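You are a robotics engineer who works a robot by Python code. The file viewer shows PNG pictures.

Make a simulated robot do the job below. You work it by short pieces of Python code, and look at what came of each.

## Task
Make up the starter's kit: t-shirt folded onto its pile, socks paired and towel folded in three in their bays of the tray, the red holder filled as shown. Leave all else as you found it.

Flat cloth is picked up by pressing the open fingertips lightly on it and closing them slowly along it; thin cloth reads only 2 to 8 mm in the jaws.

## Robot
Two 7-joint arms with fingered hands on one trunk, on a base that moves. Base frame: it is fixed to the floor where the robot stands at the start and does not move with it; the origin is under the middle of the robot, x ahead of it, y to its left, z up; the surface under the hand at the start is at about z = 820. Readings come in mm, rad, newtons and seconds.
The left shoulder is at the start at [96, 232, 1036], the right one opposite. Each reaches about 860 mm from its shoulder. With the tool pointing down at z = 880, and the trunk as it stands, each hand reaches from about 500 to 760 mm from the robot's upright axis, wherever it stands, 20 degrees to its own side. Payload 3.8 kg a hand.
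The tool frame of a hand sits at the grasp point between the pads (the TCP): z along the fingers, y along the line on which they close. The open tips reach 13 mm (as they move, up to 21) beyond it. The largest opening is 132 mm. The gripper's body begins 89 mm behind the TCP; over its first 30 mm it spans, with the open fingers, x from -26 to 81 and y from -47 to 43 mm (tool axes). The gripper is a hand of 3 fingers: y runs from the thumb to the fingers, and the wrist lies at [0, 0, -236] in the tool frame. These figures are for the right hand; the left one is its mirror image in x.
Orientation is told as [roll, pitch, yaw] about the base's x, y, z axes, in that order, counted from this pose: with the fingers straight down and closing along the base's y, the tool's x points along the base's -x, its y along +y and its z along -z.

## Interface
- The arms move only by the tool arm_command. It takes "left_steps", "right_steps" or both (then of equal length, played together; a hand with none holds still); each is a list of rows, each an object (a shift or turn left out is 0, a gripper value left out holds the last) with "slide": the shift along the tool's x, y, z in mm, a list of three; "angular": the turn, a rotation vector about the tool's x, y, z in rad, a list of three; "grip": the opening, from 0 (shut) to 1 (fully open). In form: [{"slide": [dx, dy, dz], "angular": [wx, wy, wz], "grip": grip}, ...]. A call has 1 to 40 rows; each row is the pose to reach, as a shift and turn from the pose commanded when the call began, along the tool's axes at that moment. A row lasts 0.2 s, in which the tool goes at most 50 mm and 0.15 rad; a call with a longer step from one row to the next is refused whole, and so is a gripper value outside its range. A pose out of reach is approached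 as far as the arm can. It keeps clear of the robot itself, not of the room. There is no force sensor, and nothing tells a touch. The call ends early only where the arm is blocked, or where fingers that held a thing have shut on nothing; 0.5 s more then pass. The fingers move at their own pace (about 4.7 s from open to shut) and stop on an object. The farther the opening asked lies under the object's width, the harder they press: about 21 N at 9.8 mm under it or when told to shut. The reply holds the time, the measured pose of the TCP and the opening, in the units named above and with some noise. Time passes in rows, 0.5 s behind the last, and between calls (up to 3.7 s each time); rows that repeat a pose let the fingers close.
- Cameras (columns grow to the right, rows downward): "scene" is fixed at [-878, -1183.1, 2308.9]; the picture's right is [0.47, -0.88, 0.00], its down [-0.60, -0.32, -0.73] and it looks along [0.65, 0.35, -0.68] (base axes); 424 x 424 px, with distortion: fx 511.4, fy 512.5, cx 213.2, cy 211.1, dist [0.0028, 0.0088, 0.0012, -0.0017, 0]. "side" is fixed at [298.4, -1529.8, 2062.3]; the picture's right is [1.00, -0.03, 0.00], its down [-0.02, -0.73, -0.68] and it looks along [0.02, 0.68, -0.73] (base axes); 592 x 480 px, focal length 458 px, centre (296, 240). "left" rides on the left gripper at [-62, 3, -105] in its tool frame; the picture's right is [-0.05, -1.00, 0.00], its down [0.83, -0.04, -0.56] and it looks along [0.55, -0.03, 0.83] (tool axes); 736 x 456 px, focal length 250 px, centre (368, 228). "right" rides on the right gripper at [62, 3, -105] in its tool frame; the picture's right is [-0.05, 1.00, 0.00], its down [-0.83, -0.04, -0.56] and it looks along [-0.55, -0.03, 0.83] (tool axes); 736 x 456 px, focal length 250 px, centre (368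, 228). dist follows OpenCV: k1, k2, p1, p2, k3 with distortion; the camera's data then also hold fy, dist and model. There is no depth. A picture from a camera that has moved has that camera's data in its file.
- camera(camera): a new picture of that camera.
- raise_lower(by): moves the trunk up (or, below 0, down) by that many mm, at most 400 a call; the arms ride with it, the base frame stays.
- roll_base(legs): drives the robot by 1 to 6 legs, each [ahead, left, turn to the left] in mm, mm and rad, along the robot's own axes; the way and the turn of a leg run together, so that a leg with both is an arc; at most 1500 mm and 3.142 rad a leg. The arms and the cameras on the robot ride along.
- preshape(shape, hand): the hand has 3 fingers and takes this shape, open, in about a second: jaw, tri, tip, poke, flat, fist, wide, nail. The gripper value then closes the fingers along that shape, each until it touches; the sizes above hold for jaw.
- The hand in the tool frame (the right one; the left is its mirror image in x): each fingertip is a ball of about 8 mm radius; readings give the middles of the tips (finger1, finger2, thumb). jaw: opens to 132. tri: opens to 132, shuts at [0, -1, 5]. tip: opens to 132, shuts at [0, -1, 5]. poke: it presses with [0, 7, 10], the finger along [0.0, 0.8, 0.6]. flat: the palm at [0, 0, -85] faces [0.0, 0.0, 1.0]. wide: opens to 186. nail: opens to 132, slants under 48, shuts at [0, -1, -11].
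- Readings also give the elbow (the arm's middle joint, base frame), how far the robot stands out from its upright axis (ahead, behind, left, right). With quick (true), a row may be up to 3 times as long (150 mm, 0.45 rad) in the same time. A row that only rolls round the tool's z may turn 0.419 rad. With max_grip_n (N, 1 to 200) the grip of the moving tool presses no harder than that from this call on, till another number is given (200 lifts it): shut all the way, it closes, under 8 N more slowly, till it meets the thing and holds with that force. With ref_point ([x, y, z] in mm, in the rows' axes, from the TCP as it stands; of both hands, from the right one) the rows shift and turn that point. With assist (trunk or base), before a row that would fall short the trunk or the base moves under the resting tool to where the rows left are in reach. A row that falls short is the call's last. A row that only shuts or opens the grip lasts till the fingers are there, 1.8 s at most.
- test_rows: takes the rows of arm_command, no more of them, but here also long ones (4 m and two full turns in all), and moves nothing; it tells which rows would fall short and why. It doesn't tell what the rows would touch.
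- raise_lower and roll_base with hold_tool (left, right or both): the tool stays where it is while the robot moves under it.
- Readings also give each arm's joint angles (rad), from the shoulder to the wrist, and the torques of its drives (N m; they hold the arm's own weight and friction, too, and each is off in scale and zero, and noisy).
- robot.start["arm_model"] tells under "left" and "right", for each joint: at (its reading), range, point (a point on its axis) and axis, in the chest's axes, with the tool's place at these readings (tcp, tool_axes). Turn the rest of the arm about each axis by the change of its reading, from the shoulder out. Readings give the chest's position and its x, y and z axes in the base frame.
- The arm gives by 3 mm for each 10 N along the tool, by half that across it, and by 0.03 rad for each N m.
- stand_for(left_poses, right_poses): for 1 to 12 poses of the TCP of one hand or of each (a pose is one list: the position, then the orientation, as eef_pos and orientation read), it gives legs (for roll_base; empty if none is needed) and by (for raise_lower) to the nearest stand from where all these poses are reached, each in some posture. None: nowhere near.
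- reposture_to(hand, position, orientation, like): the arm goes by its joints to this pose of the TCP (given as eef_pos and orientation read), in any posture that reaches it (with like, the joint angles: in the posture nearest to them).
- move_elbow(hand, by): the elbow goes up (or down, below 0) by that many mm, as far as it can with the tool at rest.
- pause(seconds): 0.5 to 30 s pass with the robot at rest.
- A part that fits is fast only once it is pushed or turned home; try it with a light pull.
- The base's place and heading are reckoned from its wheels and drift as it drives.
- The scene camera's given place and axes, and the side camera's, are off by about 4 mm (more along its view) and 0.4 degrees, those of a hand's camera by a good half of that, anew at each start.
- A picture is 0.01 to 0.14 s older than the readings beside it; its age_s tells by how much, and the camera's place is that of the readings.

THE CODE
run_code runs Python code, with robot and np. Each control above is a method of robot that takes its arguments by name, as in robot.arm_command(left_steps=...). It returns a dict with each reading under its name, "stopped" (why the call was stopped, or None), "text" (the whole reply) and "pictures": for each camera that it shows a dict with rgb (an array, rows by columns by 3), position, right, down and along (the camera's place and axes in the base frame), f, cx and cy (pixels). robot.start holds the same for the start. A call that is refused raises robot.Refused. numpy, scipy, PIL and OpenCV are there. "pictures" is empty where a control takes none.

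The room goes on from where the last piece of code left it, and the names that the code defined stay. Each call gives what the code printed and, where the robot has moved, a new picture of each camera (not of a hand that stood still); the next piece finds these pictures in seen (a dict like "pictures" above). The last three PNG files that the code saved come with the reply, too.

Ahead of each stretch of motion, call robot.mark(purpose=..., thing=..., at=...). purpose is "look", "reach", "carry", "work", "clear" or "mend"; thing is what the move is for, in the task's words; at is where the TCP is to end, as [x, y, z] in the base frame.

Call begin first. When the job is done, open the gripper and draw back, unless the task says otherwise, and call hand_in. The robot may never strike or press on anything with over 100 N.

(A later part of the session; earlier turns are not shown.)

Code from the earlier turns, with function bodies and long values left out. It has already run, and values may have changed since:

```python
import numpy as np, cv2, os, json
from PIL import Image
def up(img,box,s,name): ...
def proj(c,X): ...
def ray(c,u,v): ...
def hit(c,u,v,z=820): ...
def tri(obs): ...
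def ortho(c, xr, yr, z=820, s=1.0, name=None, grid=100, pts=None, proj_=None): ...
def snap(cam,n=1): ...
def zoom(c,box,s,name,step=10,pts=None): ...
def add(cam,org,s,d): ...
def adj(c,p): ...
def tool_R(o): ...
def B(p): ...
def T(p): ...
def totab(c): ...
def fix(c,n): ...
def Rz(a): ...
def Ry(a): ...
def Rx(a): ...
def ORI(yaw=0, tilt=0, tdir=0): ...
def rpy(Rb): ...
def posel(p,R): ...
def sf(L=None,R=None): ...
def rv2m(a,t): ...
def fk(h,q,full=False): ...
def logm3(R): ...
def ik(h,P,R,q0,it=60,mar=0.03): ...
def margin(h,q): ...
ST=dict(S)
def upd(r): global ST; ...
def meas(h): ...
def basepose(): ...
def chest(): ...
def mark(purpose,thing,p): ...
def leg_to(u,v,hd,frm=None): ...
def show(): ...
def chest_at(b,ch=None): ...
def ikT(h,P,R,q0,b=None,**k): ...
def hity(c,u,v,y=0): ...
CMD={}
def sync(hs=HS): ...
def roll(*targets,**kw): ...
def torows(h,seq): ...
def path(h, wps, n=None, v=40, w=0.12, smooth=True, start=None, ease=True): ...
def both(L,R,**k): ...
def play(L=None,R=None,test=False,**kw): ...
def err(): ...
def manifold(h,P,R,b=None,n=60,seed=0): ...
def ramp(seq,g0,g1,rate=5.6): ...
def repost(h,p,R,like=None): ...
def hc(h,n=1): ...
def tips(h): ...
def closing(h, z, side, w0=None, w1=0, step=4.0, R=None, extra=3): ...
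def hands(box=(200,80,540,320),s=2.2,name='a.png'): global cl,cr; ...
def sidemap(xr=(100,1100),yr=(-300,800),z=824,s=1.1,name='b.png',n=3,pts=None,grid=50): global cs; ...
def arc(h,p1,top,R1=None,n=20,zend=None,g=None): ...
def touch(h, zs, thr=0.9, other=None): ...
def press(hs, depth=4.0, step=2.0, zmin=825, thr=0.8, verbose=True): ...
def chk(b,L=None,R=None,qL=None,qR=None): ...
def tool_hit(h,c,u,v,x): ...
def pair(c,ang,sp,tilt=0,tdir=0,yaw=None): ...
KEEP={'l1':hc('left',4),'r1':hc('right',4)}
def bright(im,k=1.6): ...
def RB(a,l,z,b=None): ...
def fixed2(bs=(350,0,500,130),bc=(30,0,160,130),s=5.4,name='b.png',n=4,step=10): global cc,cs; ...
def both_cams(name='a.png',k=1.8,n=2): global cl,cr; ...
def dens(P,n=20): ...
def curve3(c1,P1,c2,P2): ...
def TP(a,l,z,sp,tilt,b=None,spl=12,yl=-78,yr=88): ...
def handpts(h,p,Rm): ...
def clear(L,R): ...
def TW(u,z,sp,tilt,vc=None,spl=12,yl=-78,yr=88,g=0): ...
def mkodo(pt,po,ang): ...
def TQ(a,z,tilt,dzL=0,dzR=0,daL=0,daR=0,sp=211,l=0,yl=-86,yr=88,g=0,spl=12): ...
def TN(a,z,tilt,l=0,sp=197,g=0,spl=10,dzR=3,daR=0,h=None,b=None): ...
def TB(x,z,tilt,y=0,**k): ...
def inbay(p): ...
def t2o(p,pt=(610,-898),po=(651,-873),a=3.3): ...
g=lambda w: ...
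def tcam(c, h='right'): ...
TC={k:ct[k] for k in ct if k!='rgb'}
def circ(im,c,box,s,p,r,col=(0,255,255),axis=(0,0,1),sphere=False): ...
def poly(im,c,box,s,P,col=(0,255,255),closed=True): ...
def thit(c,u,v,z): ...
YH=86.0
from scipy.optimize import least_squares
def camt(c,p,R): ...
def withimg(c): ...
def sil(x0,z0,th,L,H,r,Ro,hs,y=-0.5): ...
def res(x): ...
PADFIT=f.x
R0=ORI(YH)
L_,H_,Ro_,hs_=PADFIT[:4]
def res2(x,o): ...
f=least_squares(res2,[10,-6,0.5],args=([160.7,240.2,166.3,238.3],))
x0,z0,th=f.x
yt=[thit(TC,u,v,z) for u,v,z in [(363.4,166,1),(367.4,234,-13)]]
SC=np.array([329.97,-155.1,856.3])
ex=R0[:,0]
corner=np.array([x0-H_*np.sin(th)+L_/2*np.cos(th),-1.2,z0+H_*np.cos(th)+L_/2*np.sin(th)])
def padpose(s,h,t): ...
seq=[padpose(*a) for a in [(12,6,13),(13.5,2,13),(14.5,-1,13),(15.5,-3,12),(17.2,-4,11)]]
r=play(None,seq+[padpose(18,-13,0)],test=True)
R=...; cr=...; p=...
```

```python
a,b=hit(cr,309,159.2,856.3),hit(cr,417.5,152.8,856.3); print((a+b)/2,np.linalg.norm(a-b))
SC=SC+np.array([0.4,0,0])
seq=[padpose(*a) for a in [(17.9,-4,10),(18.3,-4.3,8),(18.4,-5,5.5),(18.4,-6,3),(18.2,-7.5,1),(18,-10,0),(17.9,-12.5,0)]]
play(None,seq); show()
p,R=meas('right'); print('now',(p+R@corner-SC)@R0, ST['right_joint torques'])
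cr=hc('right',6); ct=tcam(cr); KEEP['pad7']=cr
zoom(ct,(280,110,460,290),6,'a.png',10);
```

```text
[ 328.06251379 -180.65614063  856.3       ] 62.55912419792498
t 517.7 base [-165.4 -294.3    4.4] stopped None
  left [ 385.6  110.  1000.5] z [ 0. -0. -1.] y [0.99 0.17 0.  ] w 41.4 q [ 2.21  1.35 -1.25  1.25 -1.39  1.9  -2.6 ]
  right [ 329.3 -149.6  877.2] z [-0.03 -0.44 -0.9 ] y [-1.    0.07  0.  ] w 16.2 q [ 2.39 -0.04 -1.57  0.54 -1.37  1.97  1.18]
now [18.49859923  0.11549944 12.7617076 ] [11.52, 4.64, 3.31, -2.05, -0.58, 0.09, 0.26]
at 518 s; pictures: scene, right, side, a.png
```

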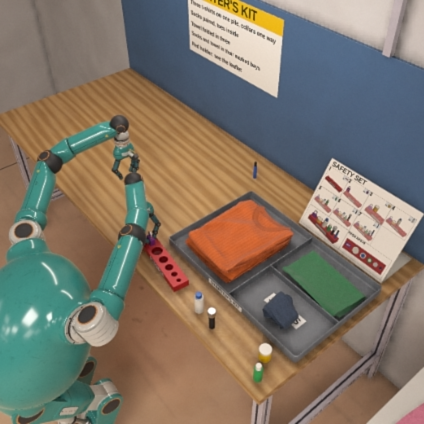

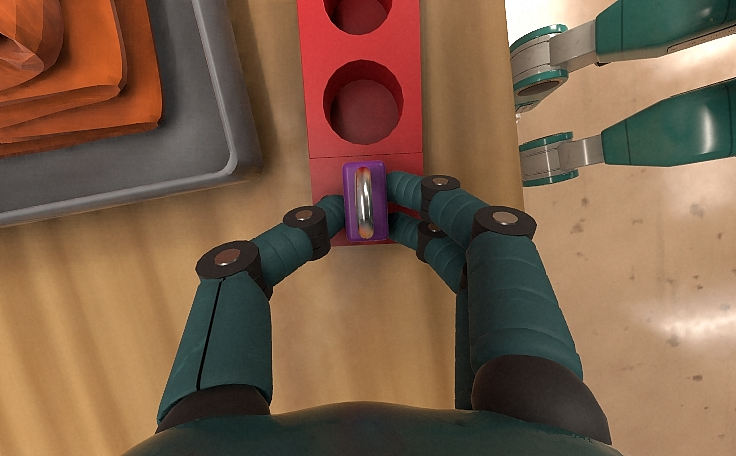

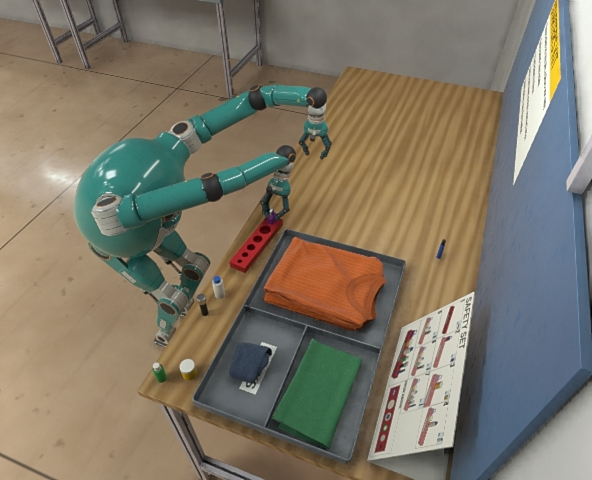

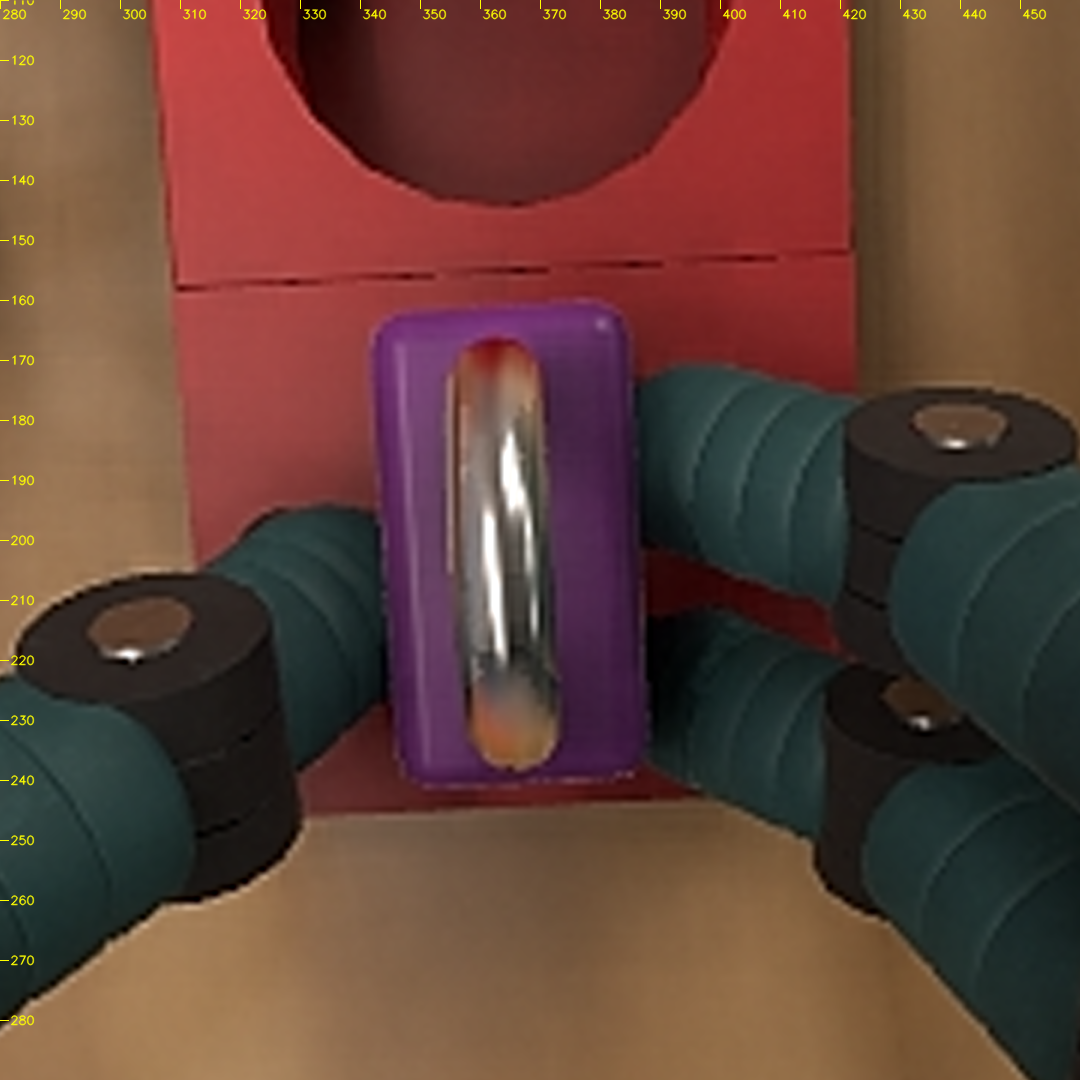

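```python
pc,Rc=CMD['right']
mark('clear','padlock',pc+np.array([0,0,6]))
seq=[(pc,Rc,g(23)),(pc,Rc,g(28)),(pc+np.array([0,0,2]),Rc,g(33)),(pc+np.array([0,0,6]),Rc,g(38))]
play(None,seq); show()
cr=hc('right',6); ct=tcam(cr); KEEP['pad8']=cr
zoom(ct,(280,110,460,290),6,'a.png',10);
```

```text
t 519.7 base [-165.4 -294.4    4.4] stopped None
  left [ 385.6  109.9 1000.5] z [ 0. -0. -1.] y [0.99 0.17 0.  ] w 41.4 q [ 2.21  1.35 -1.25  1.25 -1.39  1.9  -2.6 ]
  right [ 329.6 -149.9  883.4] z [-0.03 -0.44 -0.9 ] y [-1.    0.06 -0.  ] w 36.7 q [ 2.4  -0.04 -1.57  0.54 -1.36  1.97  1.18]
at 520 s; pictures: scene, right, side, a.png
```

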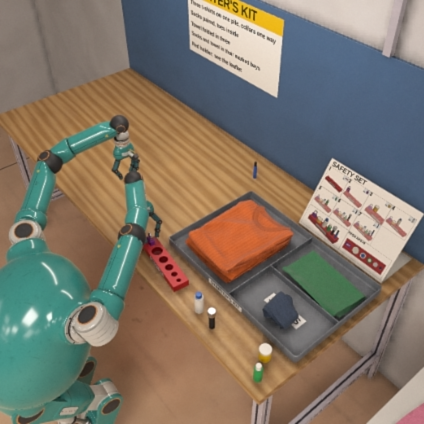

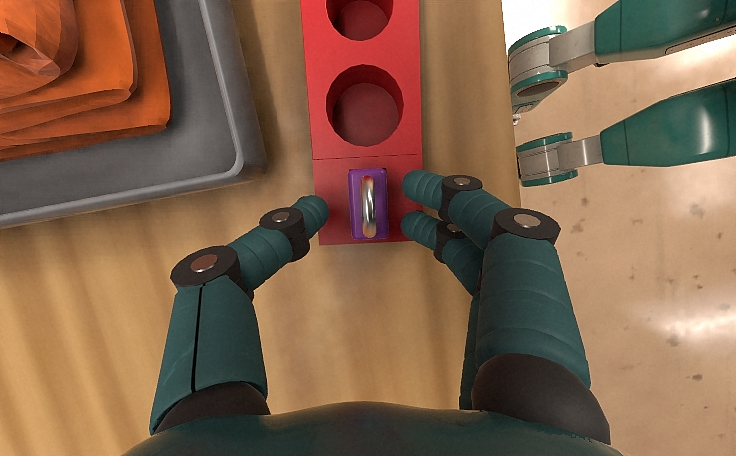

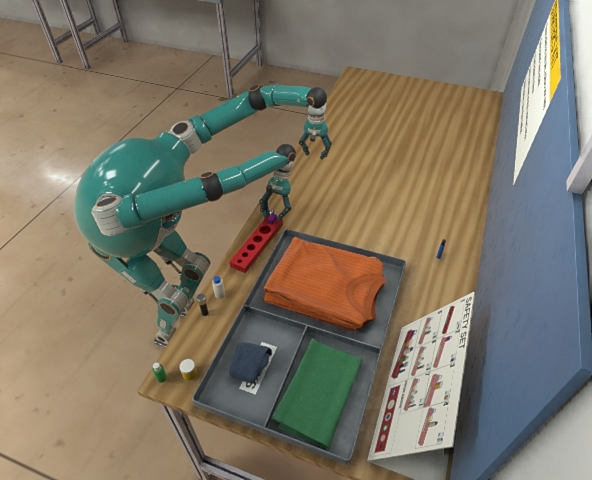

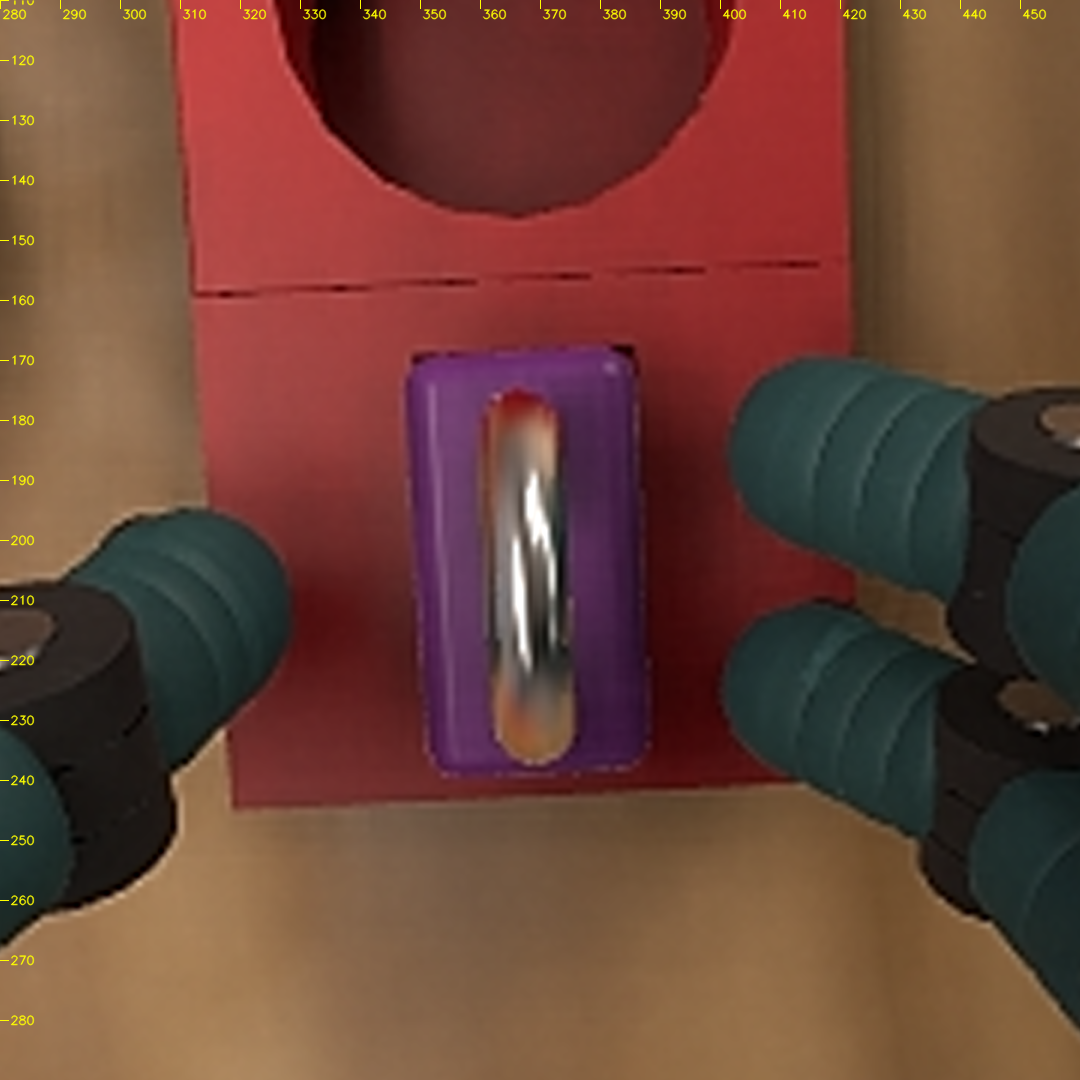

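```python
f=least_squares(res2,[5,6,0.45],args=([168.5,238.5,175,237.5],)); p,R=meas('right')
top=p+R@np.array([f.x[0],0,f.x[1]]); print(np.degrees(f.x[2]),top,'bottom depth',856.3-(top[2]-H_),f.fun)
# hole h1 and h2 from this camera
def fitcirc(P):
    A=np.c_[2*P[:,0],2*P[:,1],np.ones(len(P))]; s=np.linalg.lstsq(A,(P[:,:2]**2).sum(1),rcond=None)[0]
    return s[:2],np.sqrt(s[2]+s[0]**2+s[1]**2)
from scipy.ndimage import map_coordinates
def rim(c,cen,r,z,angs=np.arange(0,360,6),w=2.5,ch=0,it=2,sign=1):
    cen=np.array(cen,float); img=c['rgb'].astype(float)[...,ch]
    for _ in range(it):
        P=[]
        for a in np.radians(angs):
            rr=np.linspace(r-w,r+w,51); pts=np.c_[cen[0]+rr*np.cos(a),cen[1]+rr*np.sin(a),np.full(51,z)]
            uv=proj(c,pts)
            if uv[:,0].min()<1 or uv[:,1].min()<1 or uv[:,0].max()>734 or uv[:,1].max()>454: continue
            v=map_coordinates(img,[uv[:,1],uv[:,0]],order=3,mode='nearest'); gq=np.convolve(np.gradient(v),np.ones(5)/5,'same')*sign
            i=np.argmax(gq[3:-3])+3
            if gq[i]>1.0: P.append(pts[i])
        P=np.array(P); cen,r=fitcirc(P)
        e=np.linalg.norm(P[:,:2]-cen,axis=1)-r; P=P[np.abs(e)<max(0.5,2*e.std())]; cen,r=fitcirc(P)
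    return cen,r,len(P),e.std()
for k in ('pad2','pad3','pad5','pad6','pad8'):
    print(k,rim(KEEP[k],(326,-208.5),21.5,856.3))
for k in ('pad5','pad8'): print(k,rim(KEEP[k],(322.5,-259.5),17.5,856.3))
for cen,r in [((319.7,-308.2),15.5),((317,-347.5),11.6),((314.6,-380.7),8.9)]: print(rim(KEEP['hr0'],cen,r,856.3))
c=KEEP['pad0']; im=ortho(c,(270,420),(-880,-750),877,6,'a.png',20)
```

```text
25.284581018082722 [ 329.3281304  -153.91262857  878.31761417] bottom depth 20.963305941582576 [-0.16207284  0.16215637  0.15513518 -0.15302444]
pad2 (array([ 327.54308516, -208.28168916]), np.float64(21.472692303233007), 59, np.float64(0.1483314970690643))
pad3 (array([ 327.23775065, -207.50583732]), np.float64(21.438568715206667), 60, np.float64(0.10831681429450063))
pad5 (array([ 326.5102079 , -207.75339086]), np.float64(21.485137690445782), 60, np.float64(0.08995969650512535))
pad6 (array([ 326.41517924, -207.95004453]), np.float64(21.499517621081168), 59, np.float64(0.1666169480106784))
pad8 (array([ 325.51874153, -207.61939409]), np.float64(21.75253677671511), 60, np.float64(0.14212576586099102))
pad5 (array([ 323.17228414, -258.61417111]), np.float64(17.66447544338858), 25, np.float64(0.10488116717753303))
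pad8 (array([ 322.16080279, -259.13514426]), np.float64(17.847215466587162), 31, np.float64(0.1002905878721528))
(array([ 320.28030659, -308.5207182 ]), np.float64(15.43660923112797), 44, np.float64(0.08799349593501318))
(array([ 317.52882149, -347.27781322]), np.float64(11.648143276699738), 60, np.float64(0.10905093752615812))
(array([ 315.11370409, -380.39497021]), np.float64(8.791175283839456), 60, np.float64(0.07835441330924584))
at 520 s; pictures: a.png
```

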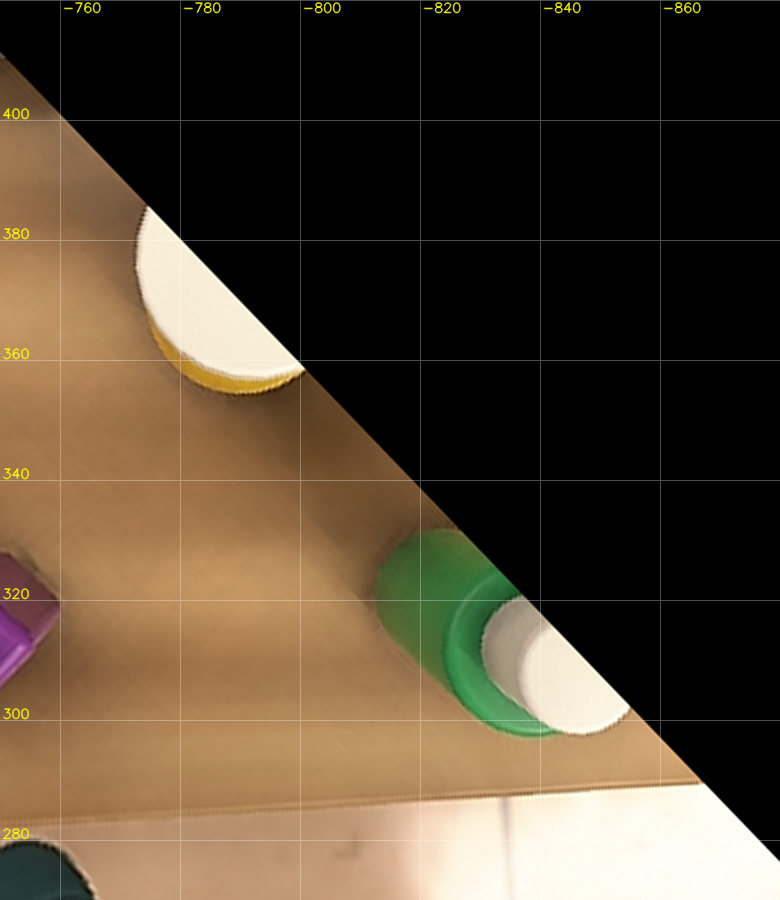

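```python
Rw=[((330,-158,925),R0@Ry(18),g(42)),((340,-300,962),ORI(84),g(50)),((372,-720,958),ORI(76),g(56)),((377.5,-793,918),ORI(75),g(56))]
seq=path('right',Rw,v=43)
r=play(None,seq,test=True)
if 'every row' in r['text']:
    mark('reach','yellow jar',(377.5,-793,876))
    play(None,seq); show()
    cr=hc('right',6); ct=tcam(cr); KEEP['jar0']=cr
    zoom(ct,(280,80,460,250),7,'a.png',10);
```

```text
TEST 20 rows: every row is in reach
right fingertips at the last pose, as now bent (base frame): [[17.0, -871.0, 913.0], [31.0, -852.0, 913.0], [68.0, -895.0, 914.0]]
t 524.3 base [-165.4 -294.3    4.4] stopped None
  left [ 385.6  110.  1000.4] z [ 0. -0. -1.] y [0.99 0.17 0.  ] w 41.4 q [ 2.22  1.35 -1.25  1.25 -1.39  1.9  -2.6 ]
  right [ 380.7 -793.2  917.5] z [-0. -0. -1.] y [-0.97  0.25  0.  ] w 55.4 q [ 2.07  1.75 -1.45  1.33 -1.34  1.67  0.38]
at 524 s; pictures: scene, right, side, a.png
```

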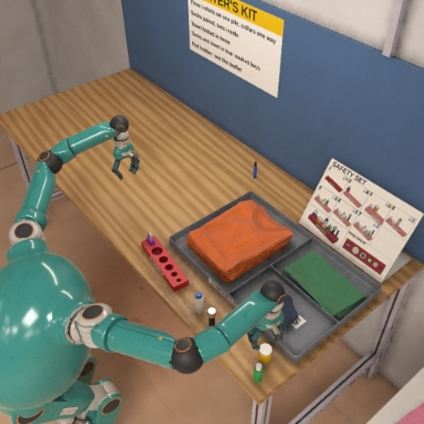

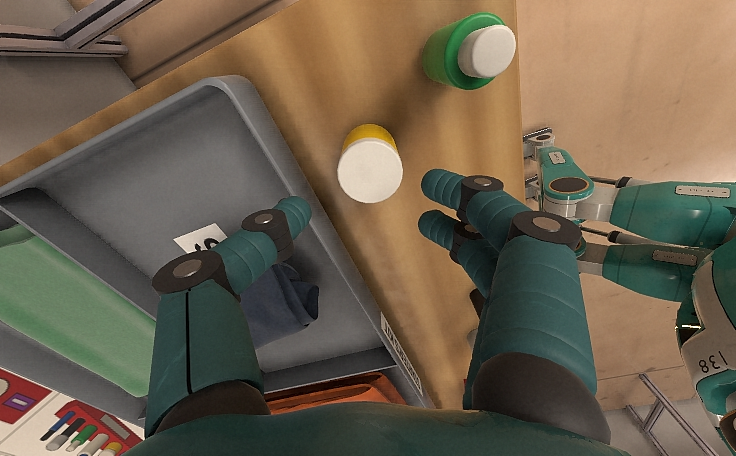

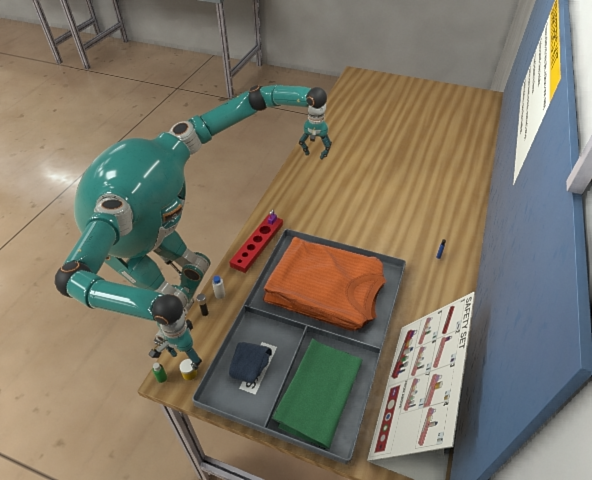

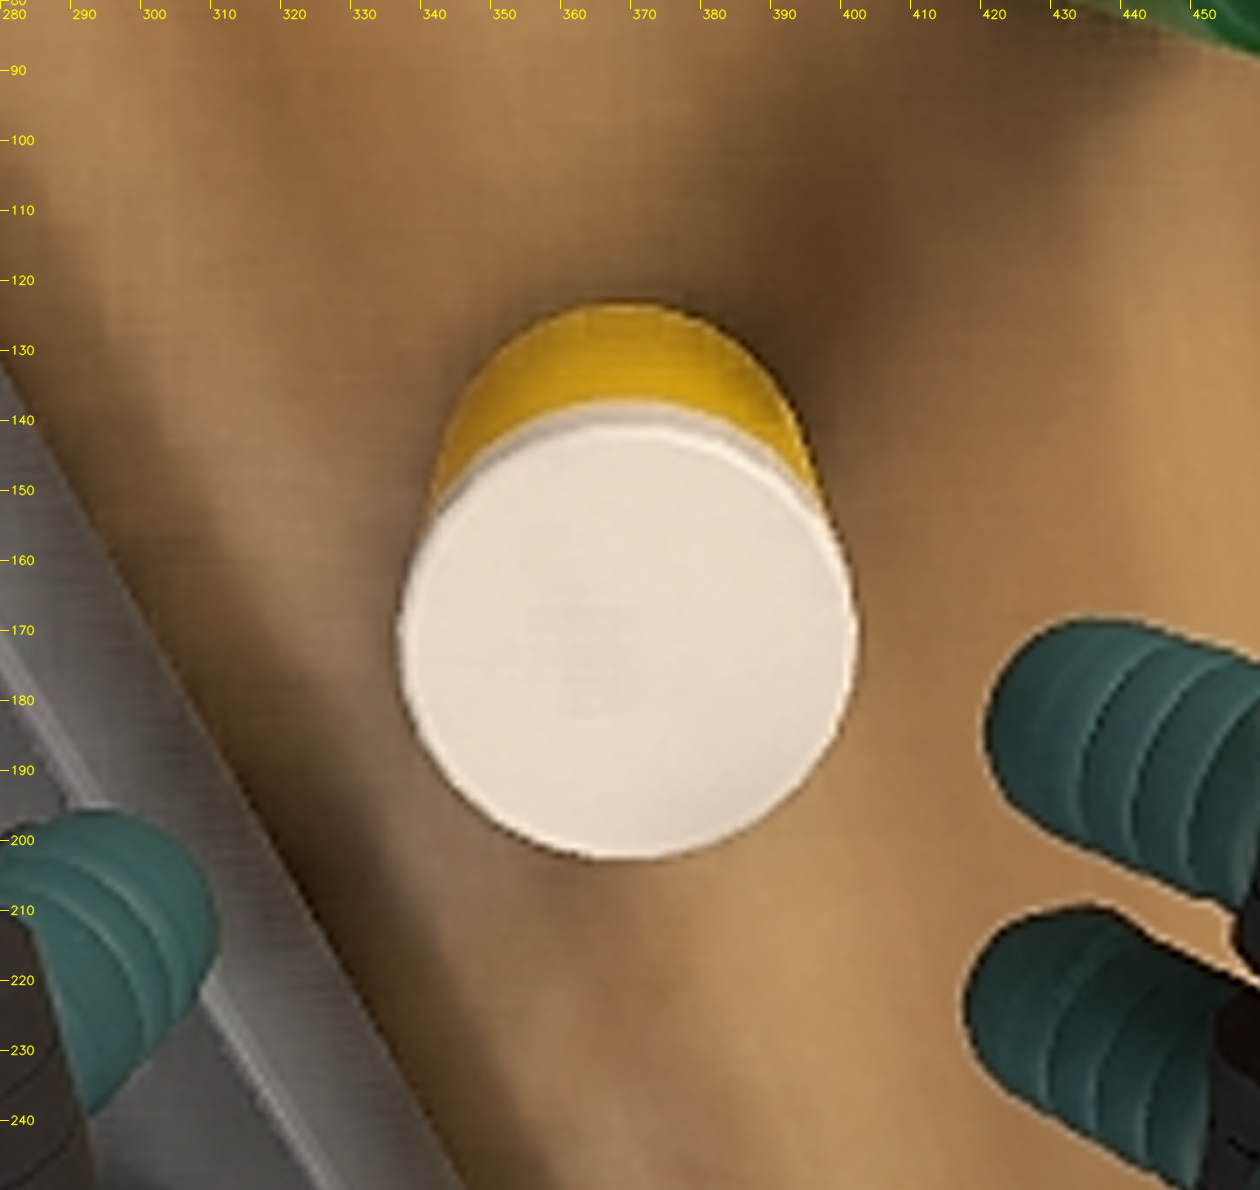

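```python
def edge(c,cen,r,z,angs,w=2.5,fn=None,sign=1,thr=1.0):
    img=c['rgb'].astype(float); img=img.mean(2) if fn is None else fn(img); UV=[]
    for a in np.radians(angs):
        rr=np.linspace(r-w,r+w,51); pts=np.c_[cen[0]+rr*np.cos(a),cen[1]+rr*np.sin(a),np.full(51,z)]
        uv=proj(c,pts)
        if uv[:,0].min()<1 or uv[:,1].min()<1 or uv[:,0].max()>734 or uv[:,1].max()>454: continue
        v=map_coordinates(img,[uv[:,1],uv[:,0]],order=3,mode='nearest'); gq=np.convolve(np.gradient(v),np.ones(5)/5,'same')*sign
        i=np.argmax(gq[3:-3])+3
        if gq[i]>thr: UV.append(uv[i])
    return np.array(UV)
def cfit(c,UV,z,r=None):
    P=np.array([thit(c,u,v,z) for u,v in UV]); cen,r0=fitcirc(P)
    if r is not None:
        cen=least_squares(lambda x:np.linalg.norm(P[:,:2]-x,axis=1)-r,cen,loss='soft_l1',f_scale=0.3).x; r0=r
    else:
        x=least_squares(lambda x:np.linalg.norm(P[:,:2]-x[:2],axis=1)-x[2],np.r_[cen,r0],loss='soft_l1',f_scale=0.3).x; cen,r0=x[:2],x[2]
    return np.round(cen,2),round(float(r0),2),round(float((np.linalg.norm(P[:,:2]-cen,axis=1)-r0).std()),2)
p,R=meas('right'); print(p,ct['position'])
ct=withimg(cr)
top=edge(ct,(1,1),20.5,40,np.arange(80,281,5),w=4,fn=lambda x:x[...,2],sign=-1)
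bot=edge(ct,(1,1),20,91,np.arange(-70,71,5),w=4,fn=lambda x:x[...,0]-1.5*x[...,2],sign=-1,thr=0.5)
for z in (36,40,44): print('top',p[2]-z,cfit(ct,top,z))
for z in (88,91,94): print('bot',p[2]-z,cfit(ct,bot,z))
box=(320,110,420,215); im=zoom(ct,box,9,None,10)
for u,v in np.r_[top,bot]: cv2.circle(im,(int((u-320)*9),int((v-110)*9)),2,(255,0,0),-1)
Image.fromarray(im).save('a.png')
```

```text
[ 380.68785233 -793.16603501  917.5       ] [  61.12138096    3.90972774 -104.40584667]
top 881.4999999999999 (array([5.38, 0.61]), 19.07, 0.13)
top 877.4999999999999 (array([3.79, 0.55]), 19.61, 0.14)
top 873.4999999999999 (array([2.21, 0.49]), 20.15, 0.14)
bot 829.4999999999999 (array([3.16, 0.07]), 19.66, 0.21)
bot 826.4999999999999 (array([2.25, 0.03]), 19.96, 0.21)
bot 823.4999999999999 (array([ 1.35, -0.01]), 20.27, 0.22)
at 524 s; pictures: a.png
```

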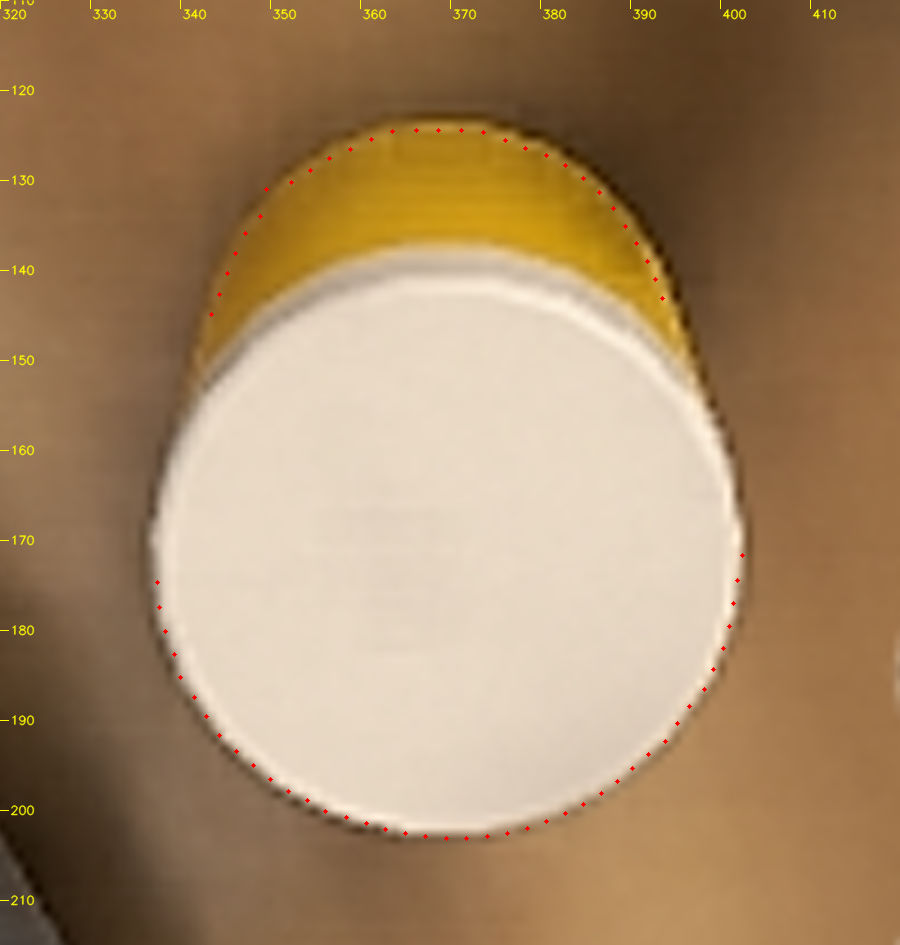

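```python
def toolpose(c):
    # tool pose implied by a picture's camera data
    A=np.array([TC['right'],TC['down'],TC['along']]).T; Bm=np.array([c['right'],c['down'],c['along']]).T
    U,_,Vt=np.linalg.svd(Bm@np.linalg.inv(A)); R=U@Vt
    return c['position']-R@TC['position'],R
p,R=toolpose(cr); print(p)
jar=p+R@np.array([2.5,0.3,44]); print(jar)
Rg=ORI(75); tg=jar-Rg@np.array([0,0.3,0]); tg[2]=873.5
seq=path('right',[((tg[0],tg[1],895),Rg,g(55)),(tg,Rg,g(50))],v=16)
seq+= [(tg,Rg,g(45))]+[(tg,Rg,0)]*2
mark('reach','yellow jar',tg)
r=play(None,seq,max_grip_n=18); show(); print(ST['right_fingertips'])
cr=hc('right',6); ct=withimg(cr); KEEP['jar1']=cr; print(toolpose(cr)[0])
zoom(ct,(280,110,460,270),7,'a.png',10);
```

```text
[ 379.37117136 -792.79870801  917.3160265 ]
[ 378.23947292 -795.2124491   873.32474199]
t 527.3 base [-165.4 -294.4    4.4] stopped None
  left [ 385.6  109.9 1000.4] z [ 0. -0. -1.] y [0.99 0.17 0.  ] w 41.4 q [ 2.21  1.35 -1.25  1.25 -1.39  1.9  -2.6 ]
  right [ 381.5 -795.2  872.9] z [-0. -0. -1.] y [-0.97  0.25  0.  ] w 35.6 q [ 2.05  1.76 -1.57  1.37 -1.31  1.53  0.38]
[[11.6, 25.8, 4.4], [-11.8, 25.9, 5.1], [0.3, -24.9, 2.6]]
[ 380.35052619 -794.77158216  873.09630499]
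at 527 s; pictures: scene, right, side, a.png
```

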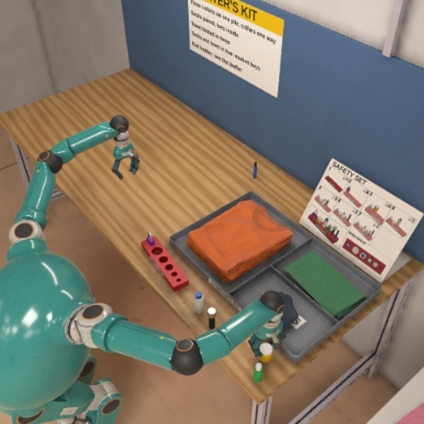

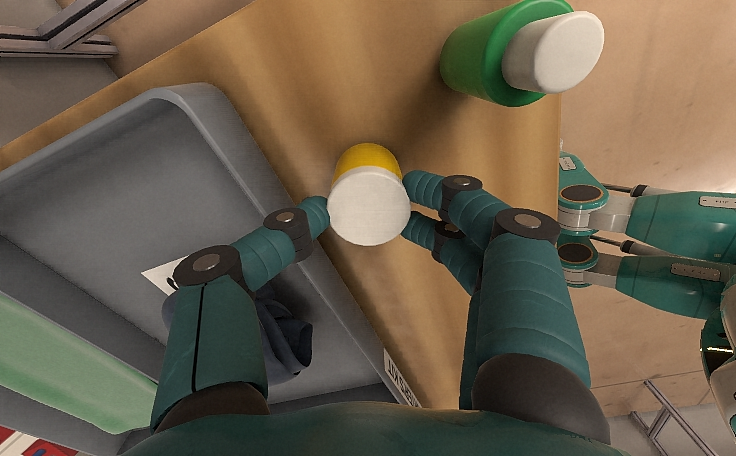

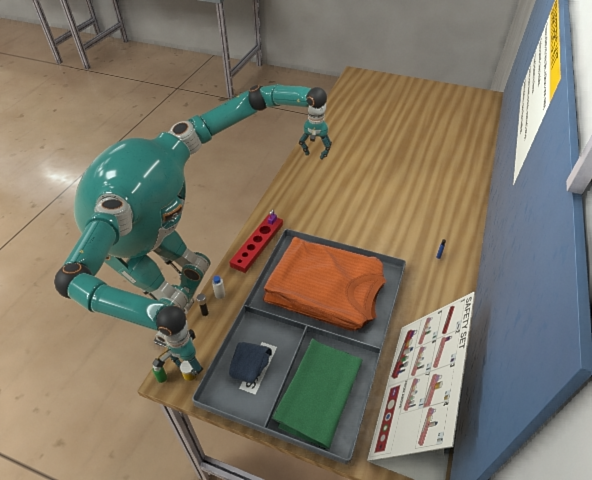

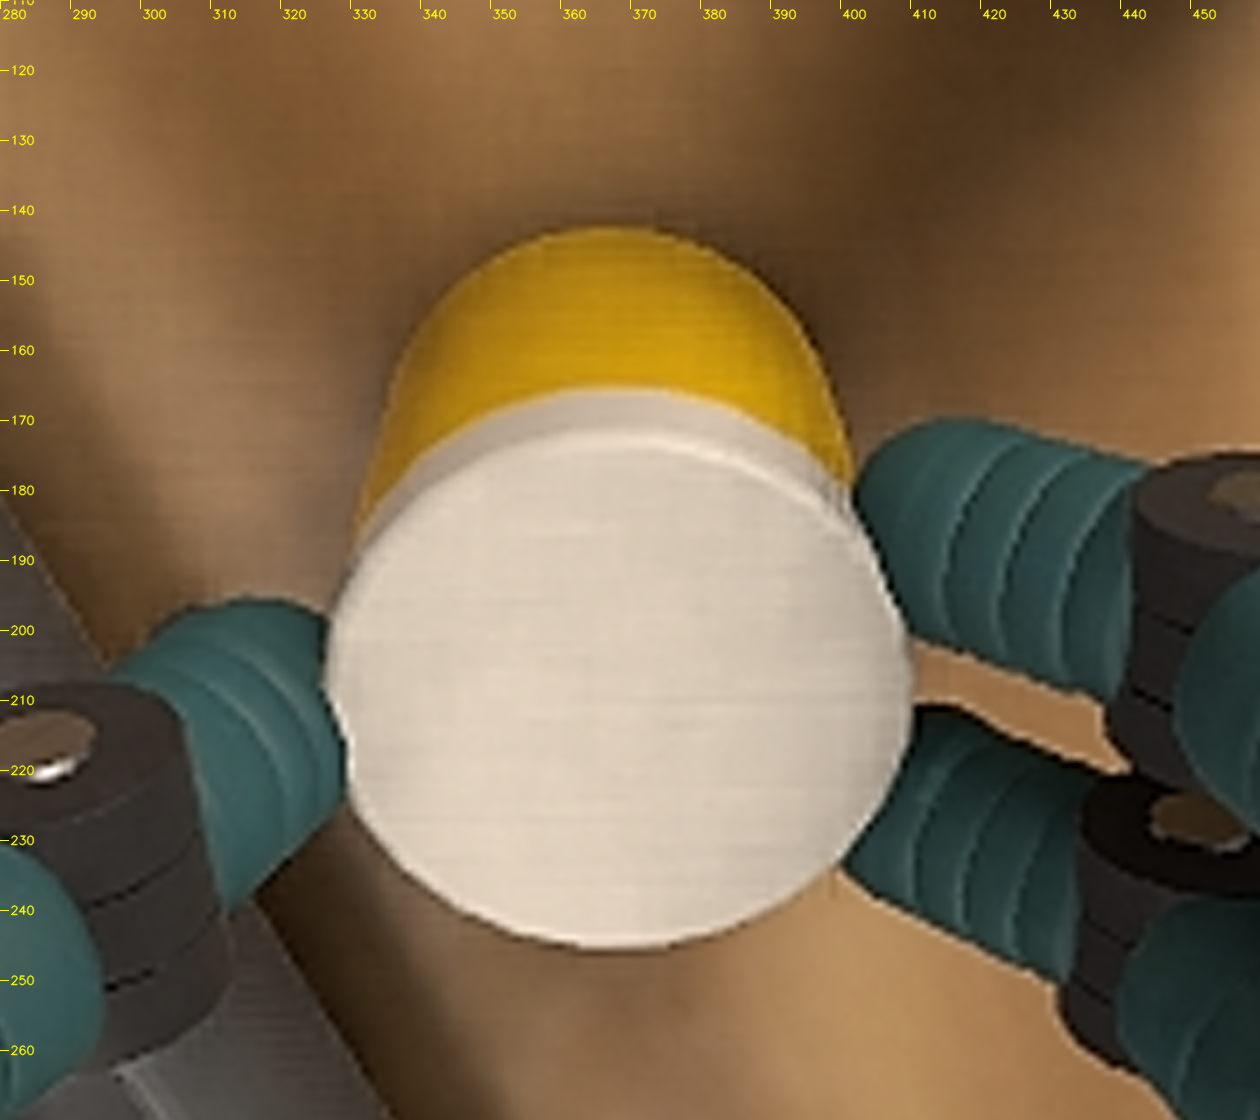

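```python
top1=edge(ct,(0,0),20.2,0,np.r_[np.arange(130,231,5),np.arange(85,105,4)],w=3,fn=lambda x:x[...,2],sign=-1)
bot1=edge(ct,(0,0),20.2,47,np.arange(-60,61,5),w=3,fn=lambda x:x[...,0]+x[...,1],sign=-1,thr=0.5)
c0=withimg(KEEP['jar0']); bot0=edge(c0,(2.4,0),20.2,91,np.arange(-60,61,5),w=3,fn=lambda x:x[...,0]+x[...,1],sign=-1,thr=0.5)
for z in (870,872,874,876): print('top',z,cfit(c0,top,917.3-z),cfit(ct,top1,873.1-z))
for z in (823,826,829): print('bot',z,cfit(c0,bot0,917.3-z),cfit(ct,bot1,873.1-z))
box=(310,130,430,255); im=zoom(ct,box,8,None,10)
for u,v in np.r_[top1,bot1]: cv2.circle(im,(int((u-310)*8),int((v-130)*8)),2,(255,0,0),-1)
Image.fromarray(im).save('a.png')
```

```text
top 870 (array([0.9 , 0.44]), 20.6, 0.14) (array([-1.05, -0.75]), 20.89, 0.13)
top 872 (array([1.69, 0.47]), 20.33, 0.14) (array([ 0.1 , -0.69]), 20.5, 0.13)
top 874 (array([2.48, 0.5 ]), 20.06, 0.14) (array([ 1.26, -0.62]), 20.11, 0.13)
top 876 (array([3.28, 0.53]), 19.79, 0.14) (array([ 2.41, -0.56]), 19.72, 0.12)
bot 823 (array([1.21, 0.05]), 20.99, 0.06) (array([-0.85, -1.27]), 20.97, 0.08)
bot 826 (array([2.12, 0.09]), 20.68, 0.06) (array([ 0.35, -1.19]), 20.56, 0.08)
bot 829 (array([3.02, 0.13]), 20.36, 0.06) (array([ 1.55, -1.11]), 20.15, 0.08)
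at 527 s; pictures: a.png
```

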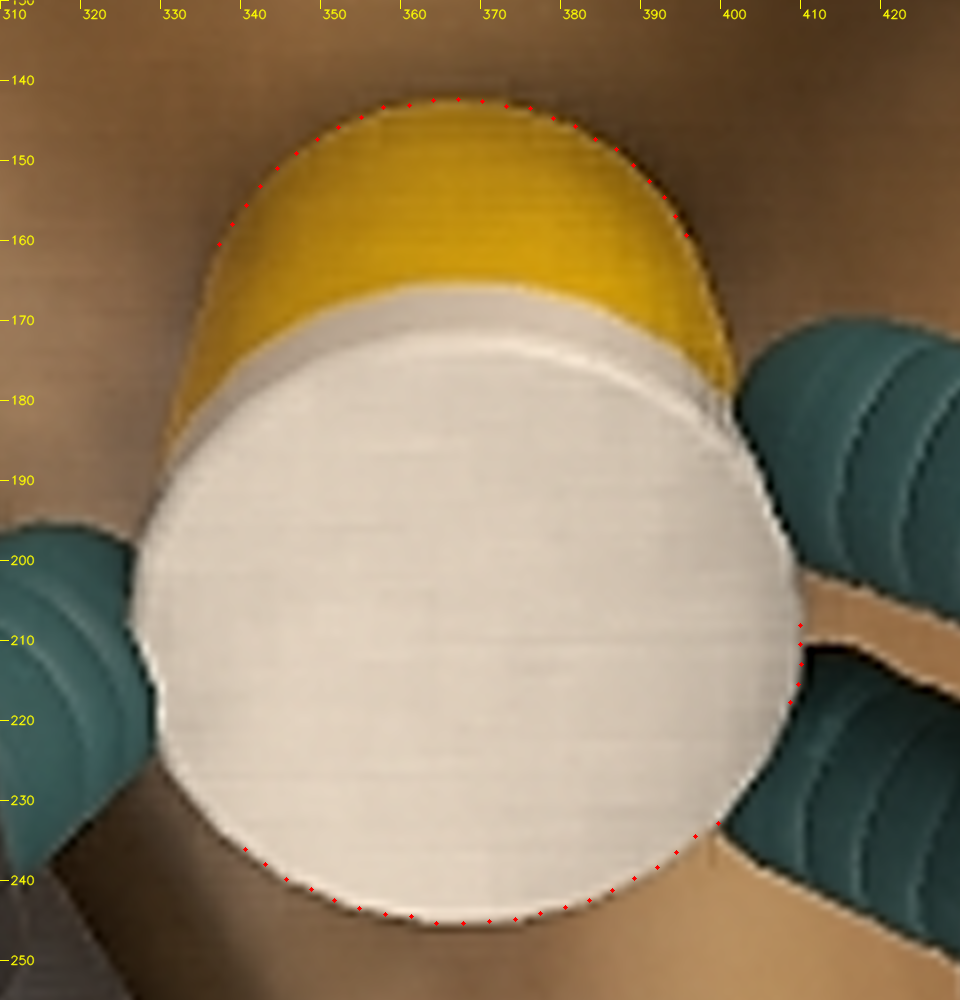

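```python
def ipose(s,h,t,gr=0):
    Rr=R0@Ry(-t); return (HC+R0[:,0]*s+np.array([0,0,h])-Rr@corner,Rr,gr)
def where(c=None):
    p,R=meas('right') if c is None else toolpose(c); d=(p+R@corner-HC)@R0; return np.round([d[0],d[1],-d[2]],2)
corner=np.array([20.9,-1.2,47.1]); HC=np.array([326.5,-207.9,856.3])
pc,Rc=CMD['right']
end=ipose(17.5,4,8)
Rw=[((pc[0]-1,pc[1]+5,925),ORI(76),0),((365,-700,978),ORI(78),0),((345,-450,980),ORI(83)@Ry(-4),0),(end[0]+np.array([0,-18,38]),end[1],0),(end[0]+np.array([0,-2,10]),end[1],0)]
seq=path('right',Rw,v=42)+[ipose(17.5,8,8),end]
r=play(None,seq,test=True)
if 'every row' in r['text']:
    mark('carry','yellow jar',ipose(20.4,-23,0)[0])
    play(None,seq); show()
    cr=hc('right',6); ct=withimg(cr); KEEP['jar2']=cr; print(where(),where(cr))
    zoom(ct,(290,100,450,260),7,'a.png',10);
```

```text
TEST 21 rows: every row is in reach
right fingertips at the last pose, as now bent (base frame): [[191.0, -319.0, 903.0], [202.0, -298.0, 906.0], [241.0, -331.0, 906.0]]
t 531.8 base [-165.4 -294.4    4.4] stopped None
  left [ 385.7  109.9 1000.4] z [ 0. -0. -1.] y [0.99 0.17 0.  ] w 41.4 q [ 2.22  1.35 -1.25  1.25 -1.39  1.9  -2.6 ]
  right [ 325.6 -211.3  909. ] z [ 0.01  0.13 -0.99] y [-1.    0.06  0.  ] w 35.3 q [ 2.34  0.73 -1.42  1.6  -1.26  1.42  1.51]
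[17.85 -0.64  3.23] [17.63  0.7   3.04]
at 532 s; pictures: scene, right, side, a.png
```

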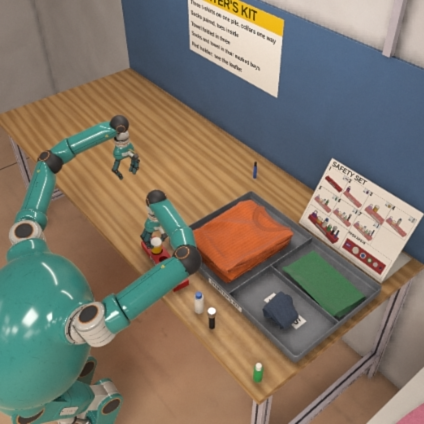

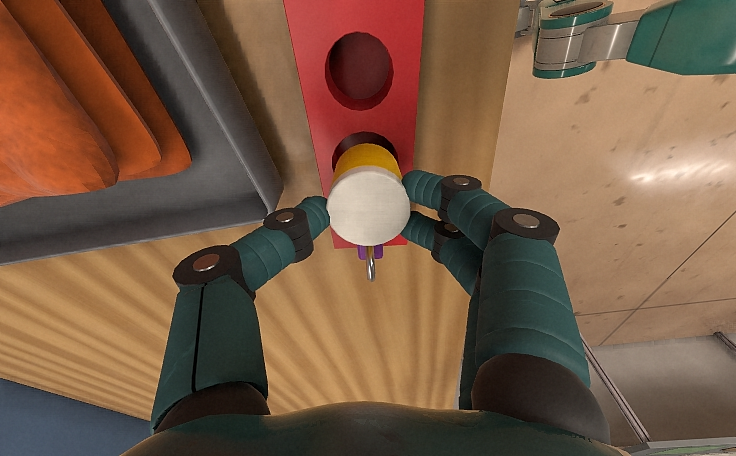

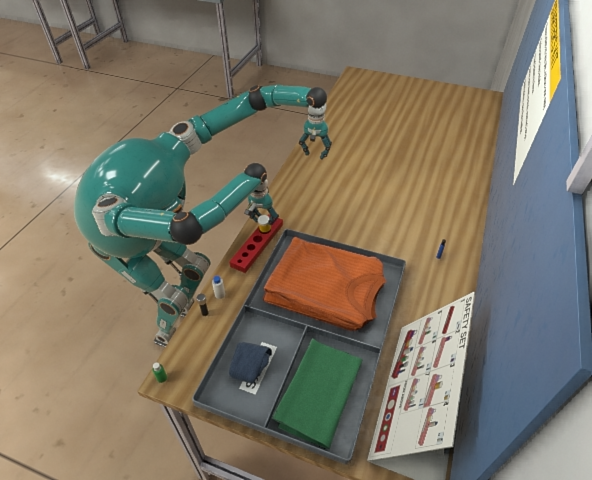

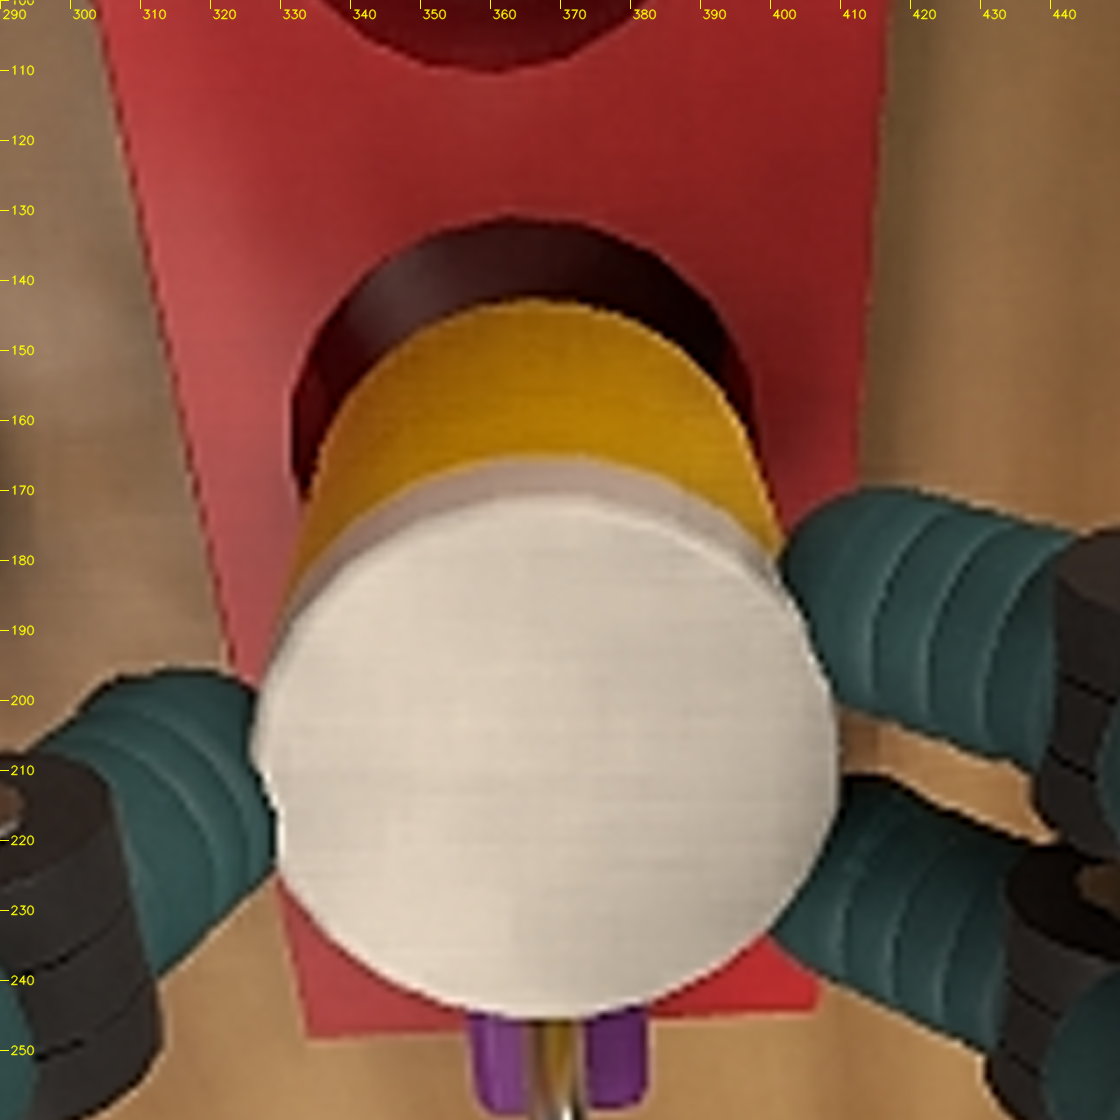

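```python
cr=hc('right',6); ct=withimg(cr); print(where(cr),toolpose(cr)[0],CMD['right'][0])
def rimfit(c,cen,r,angs,zs=(854,856.3,858.5),w=3):
    UV=edge(c,cen,r,856.3,angs,w=w,fn=lambda x:x[...,0])
    out=[cfit(c,UV,z) for z in zs]; print(out); return UV
NEAR=lambda a:np.arange(-94-a,-94+a+1,4)
U1=rimfit(cr,HC[:2],21.5,NEAR(75)); U2=rimfit(cr,(323,-258.8),17.5,np.arange(0,360,6))
bot2=edge(ct,(0.3,-1.2),20.5,47.1,np.arange(-60,61,5),w=3,fn=lambda x:x[...,0]+x[...,1],sign=-1,thr=0.5)
print(cfit(ct,bot2,47.1),cfit(ct,bot2,47.1,20.5))
print(cfit(cr,U1,856.3,21.5))
print(np.linalg.norm(hit(cr,333.7,248.2,856.3)-hit(cr,407,244,856.3)))
```

```text
[17.63  0.7   3.04] [ 324.30860279 -211.05989768  908.83229437] [ 325.06864948 -211.16656163  909.85034385]
[(array([ 326.97, -208.69]), 21.65, 0.11), (array([ 326.82, -209.87]), 21.32, 0.11), (array([ 326.67, -210.99]), 21.0, 0.11)]
[(array([ 323.79, -259.65]), 17.64, 0.14), (array([ 323.68, -260.05]), 17.37, 0.14), (array([ 323.58, -260.43]), 17.11, 0.14)]
(array([ 0.07, -1.49]), 20.64, 0.08) (array([ 0.23, -1.49]), 20.5, 0.09)
(array([ 326.84, -209.64]), 21.5, 0.13)
61.89332391488627
at 532 s; pictures: none, as the robot has not moved
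```

```python
HC=np.array([326.9+0.4,-209.2,855.1]); corner=np.array([20.7,-1.5,47.1])
seq=[ipose(*a) for a in [(17.5,2,8.5),(17.5,-0.3,9),(18.5,-1.8,9),(20.2,-2.0,8.5)]]
play(None,seq); HC[0]-=0.4
cr=hc('right',6); ct=withimg(cr); KEEP['jar3']=cr; print(where(),where(cr),ST['right_joint torques'])
U2=rimfit(cr,(323.7,-259.8),17.5,np.arange(0,360,6),zs=(854,855.1,856.3))
zoom(ct,(290,100,450,260),7,'a.png',10);
```

```text
[20.52 -0.91 -2.94] [20.58  0.28 -3.18] [11.7, 2.29, 9.08, -1.71, -0.04, -0.14, 0.19]
[(array([ 323.86, -259.43]), 17.68, 0.15), (array([ 323.81, -259.68]), 17.54, 0.15), (array([ 323.76, -259.95]), 17.39, 0.15)]
at 533 s; pictures: scene, right, side, a.png
```

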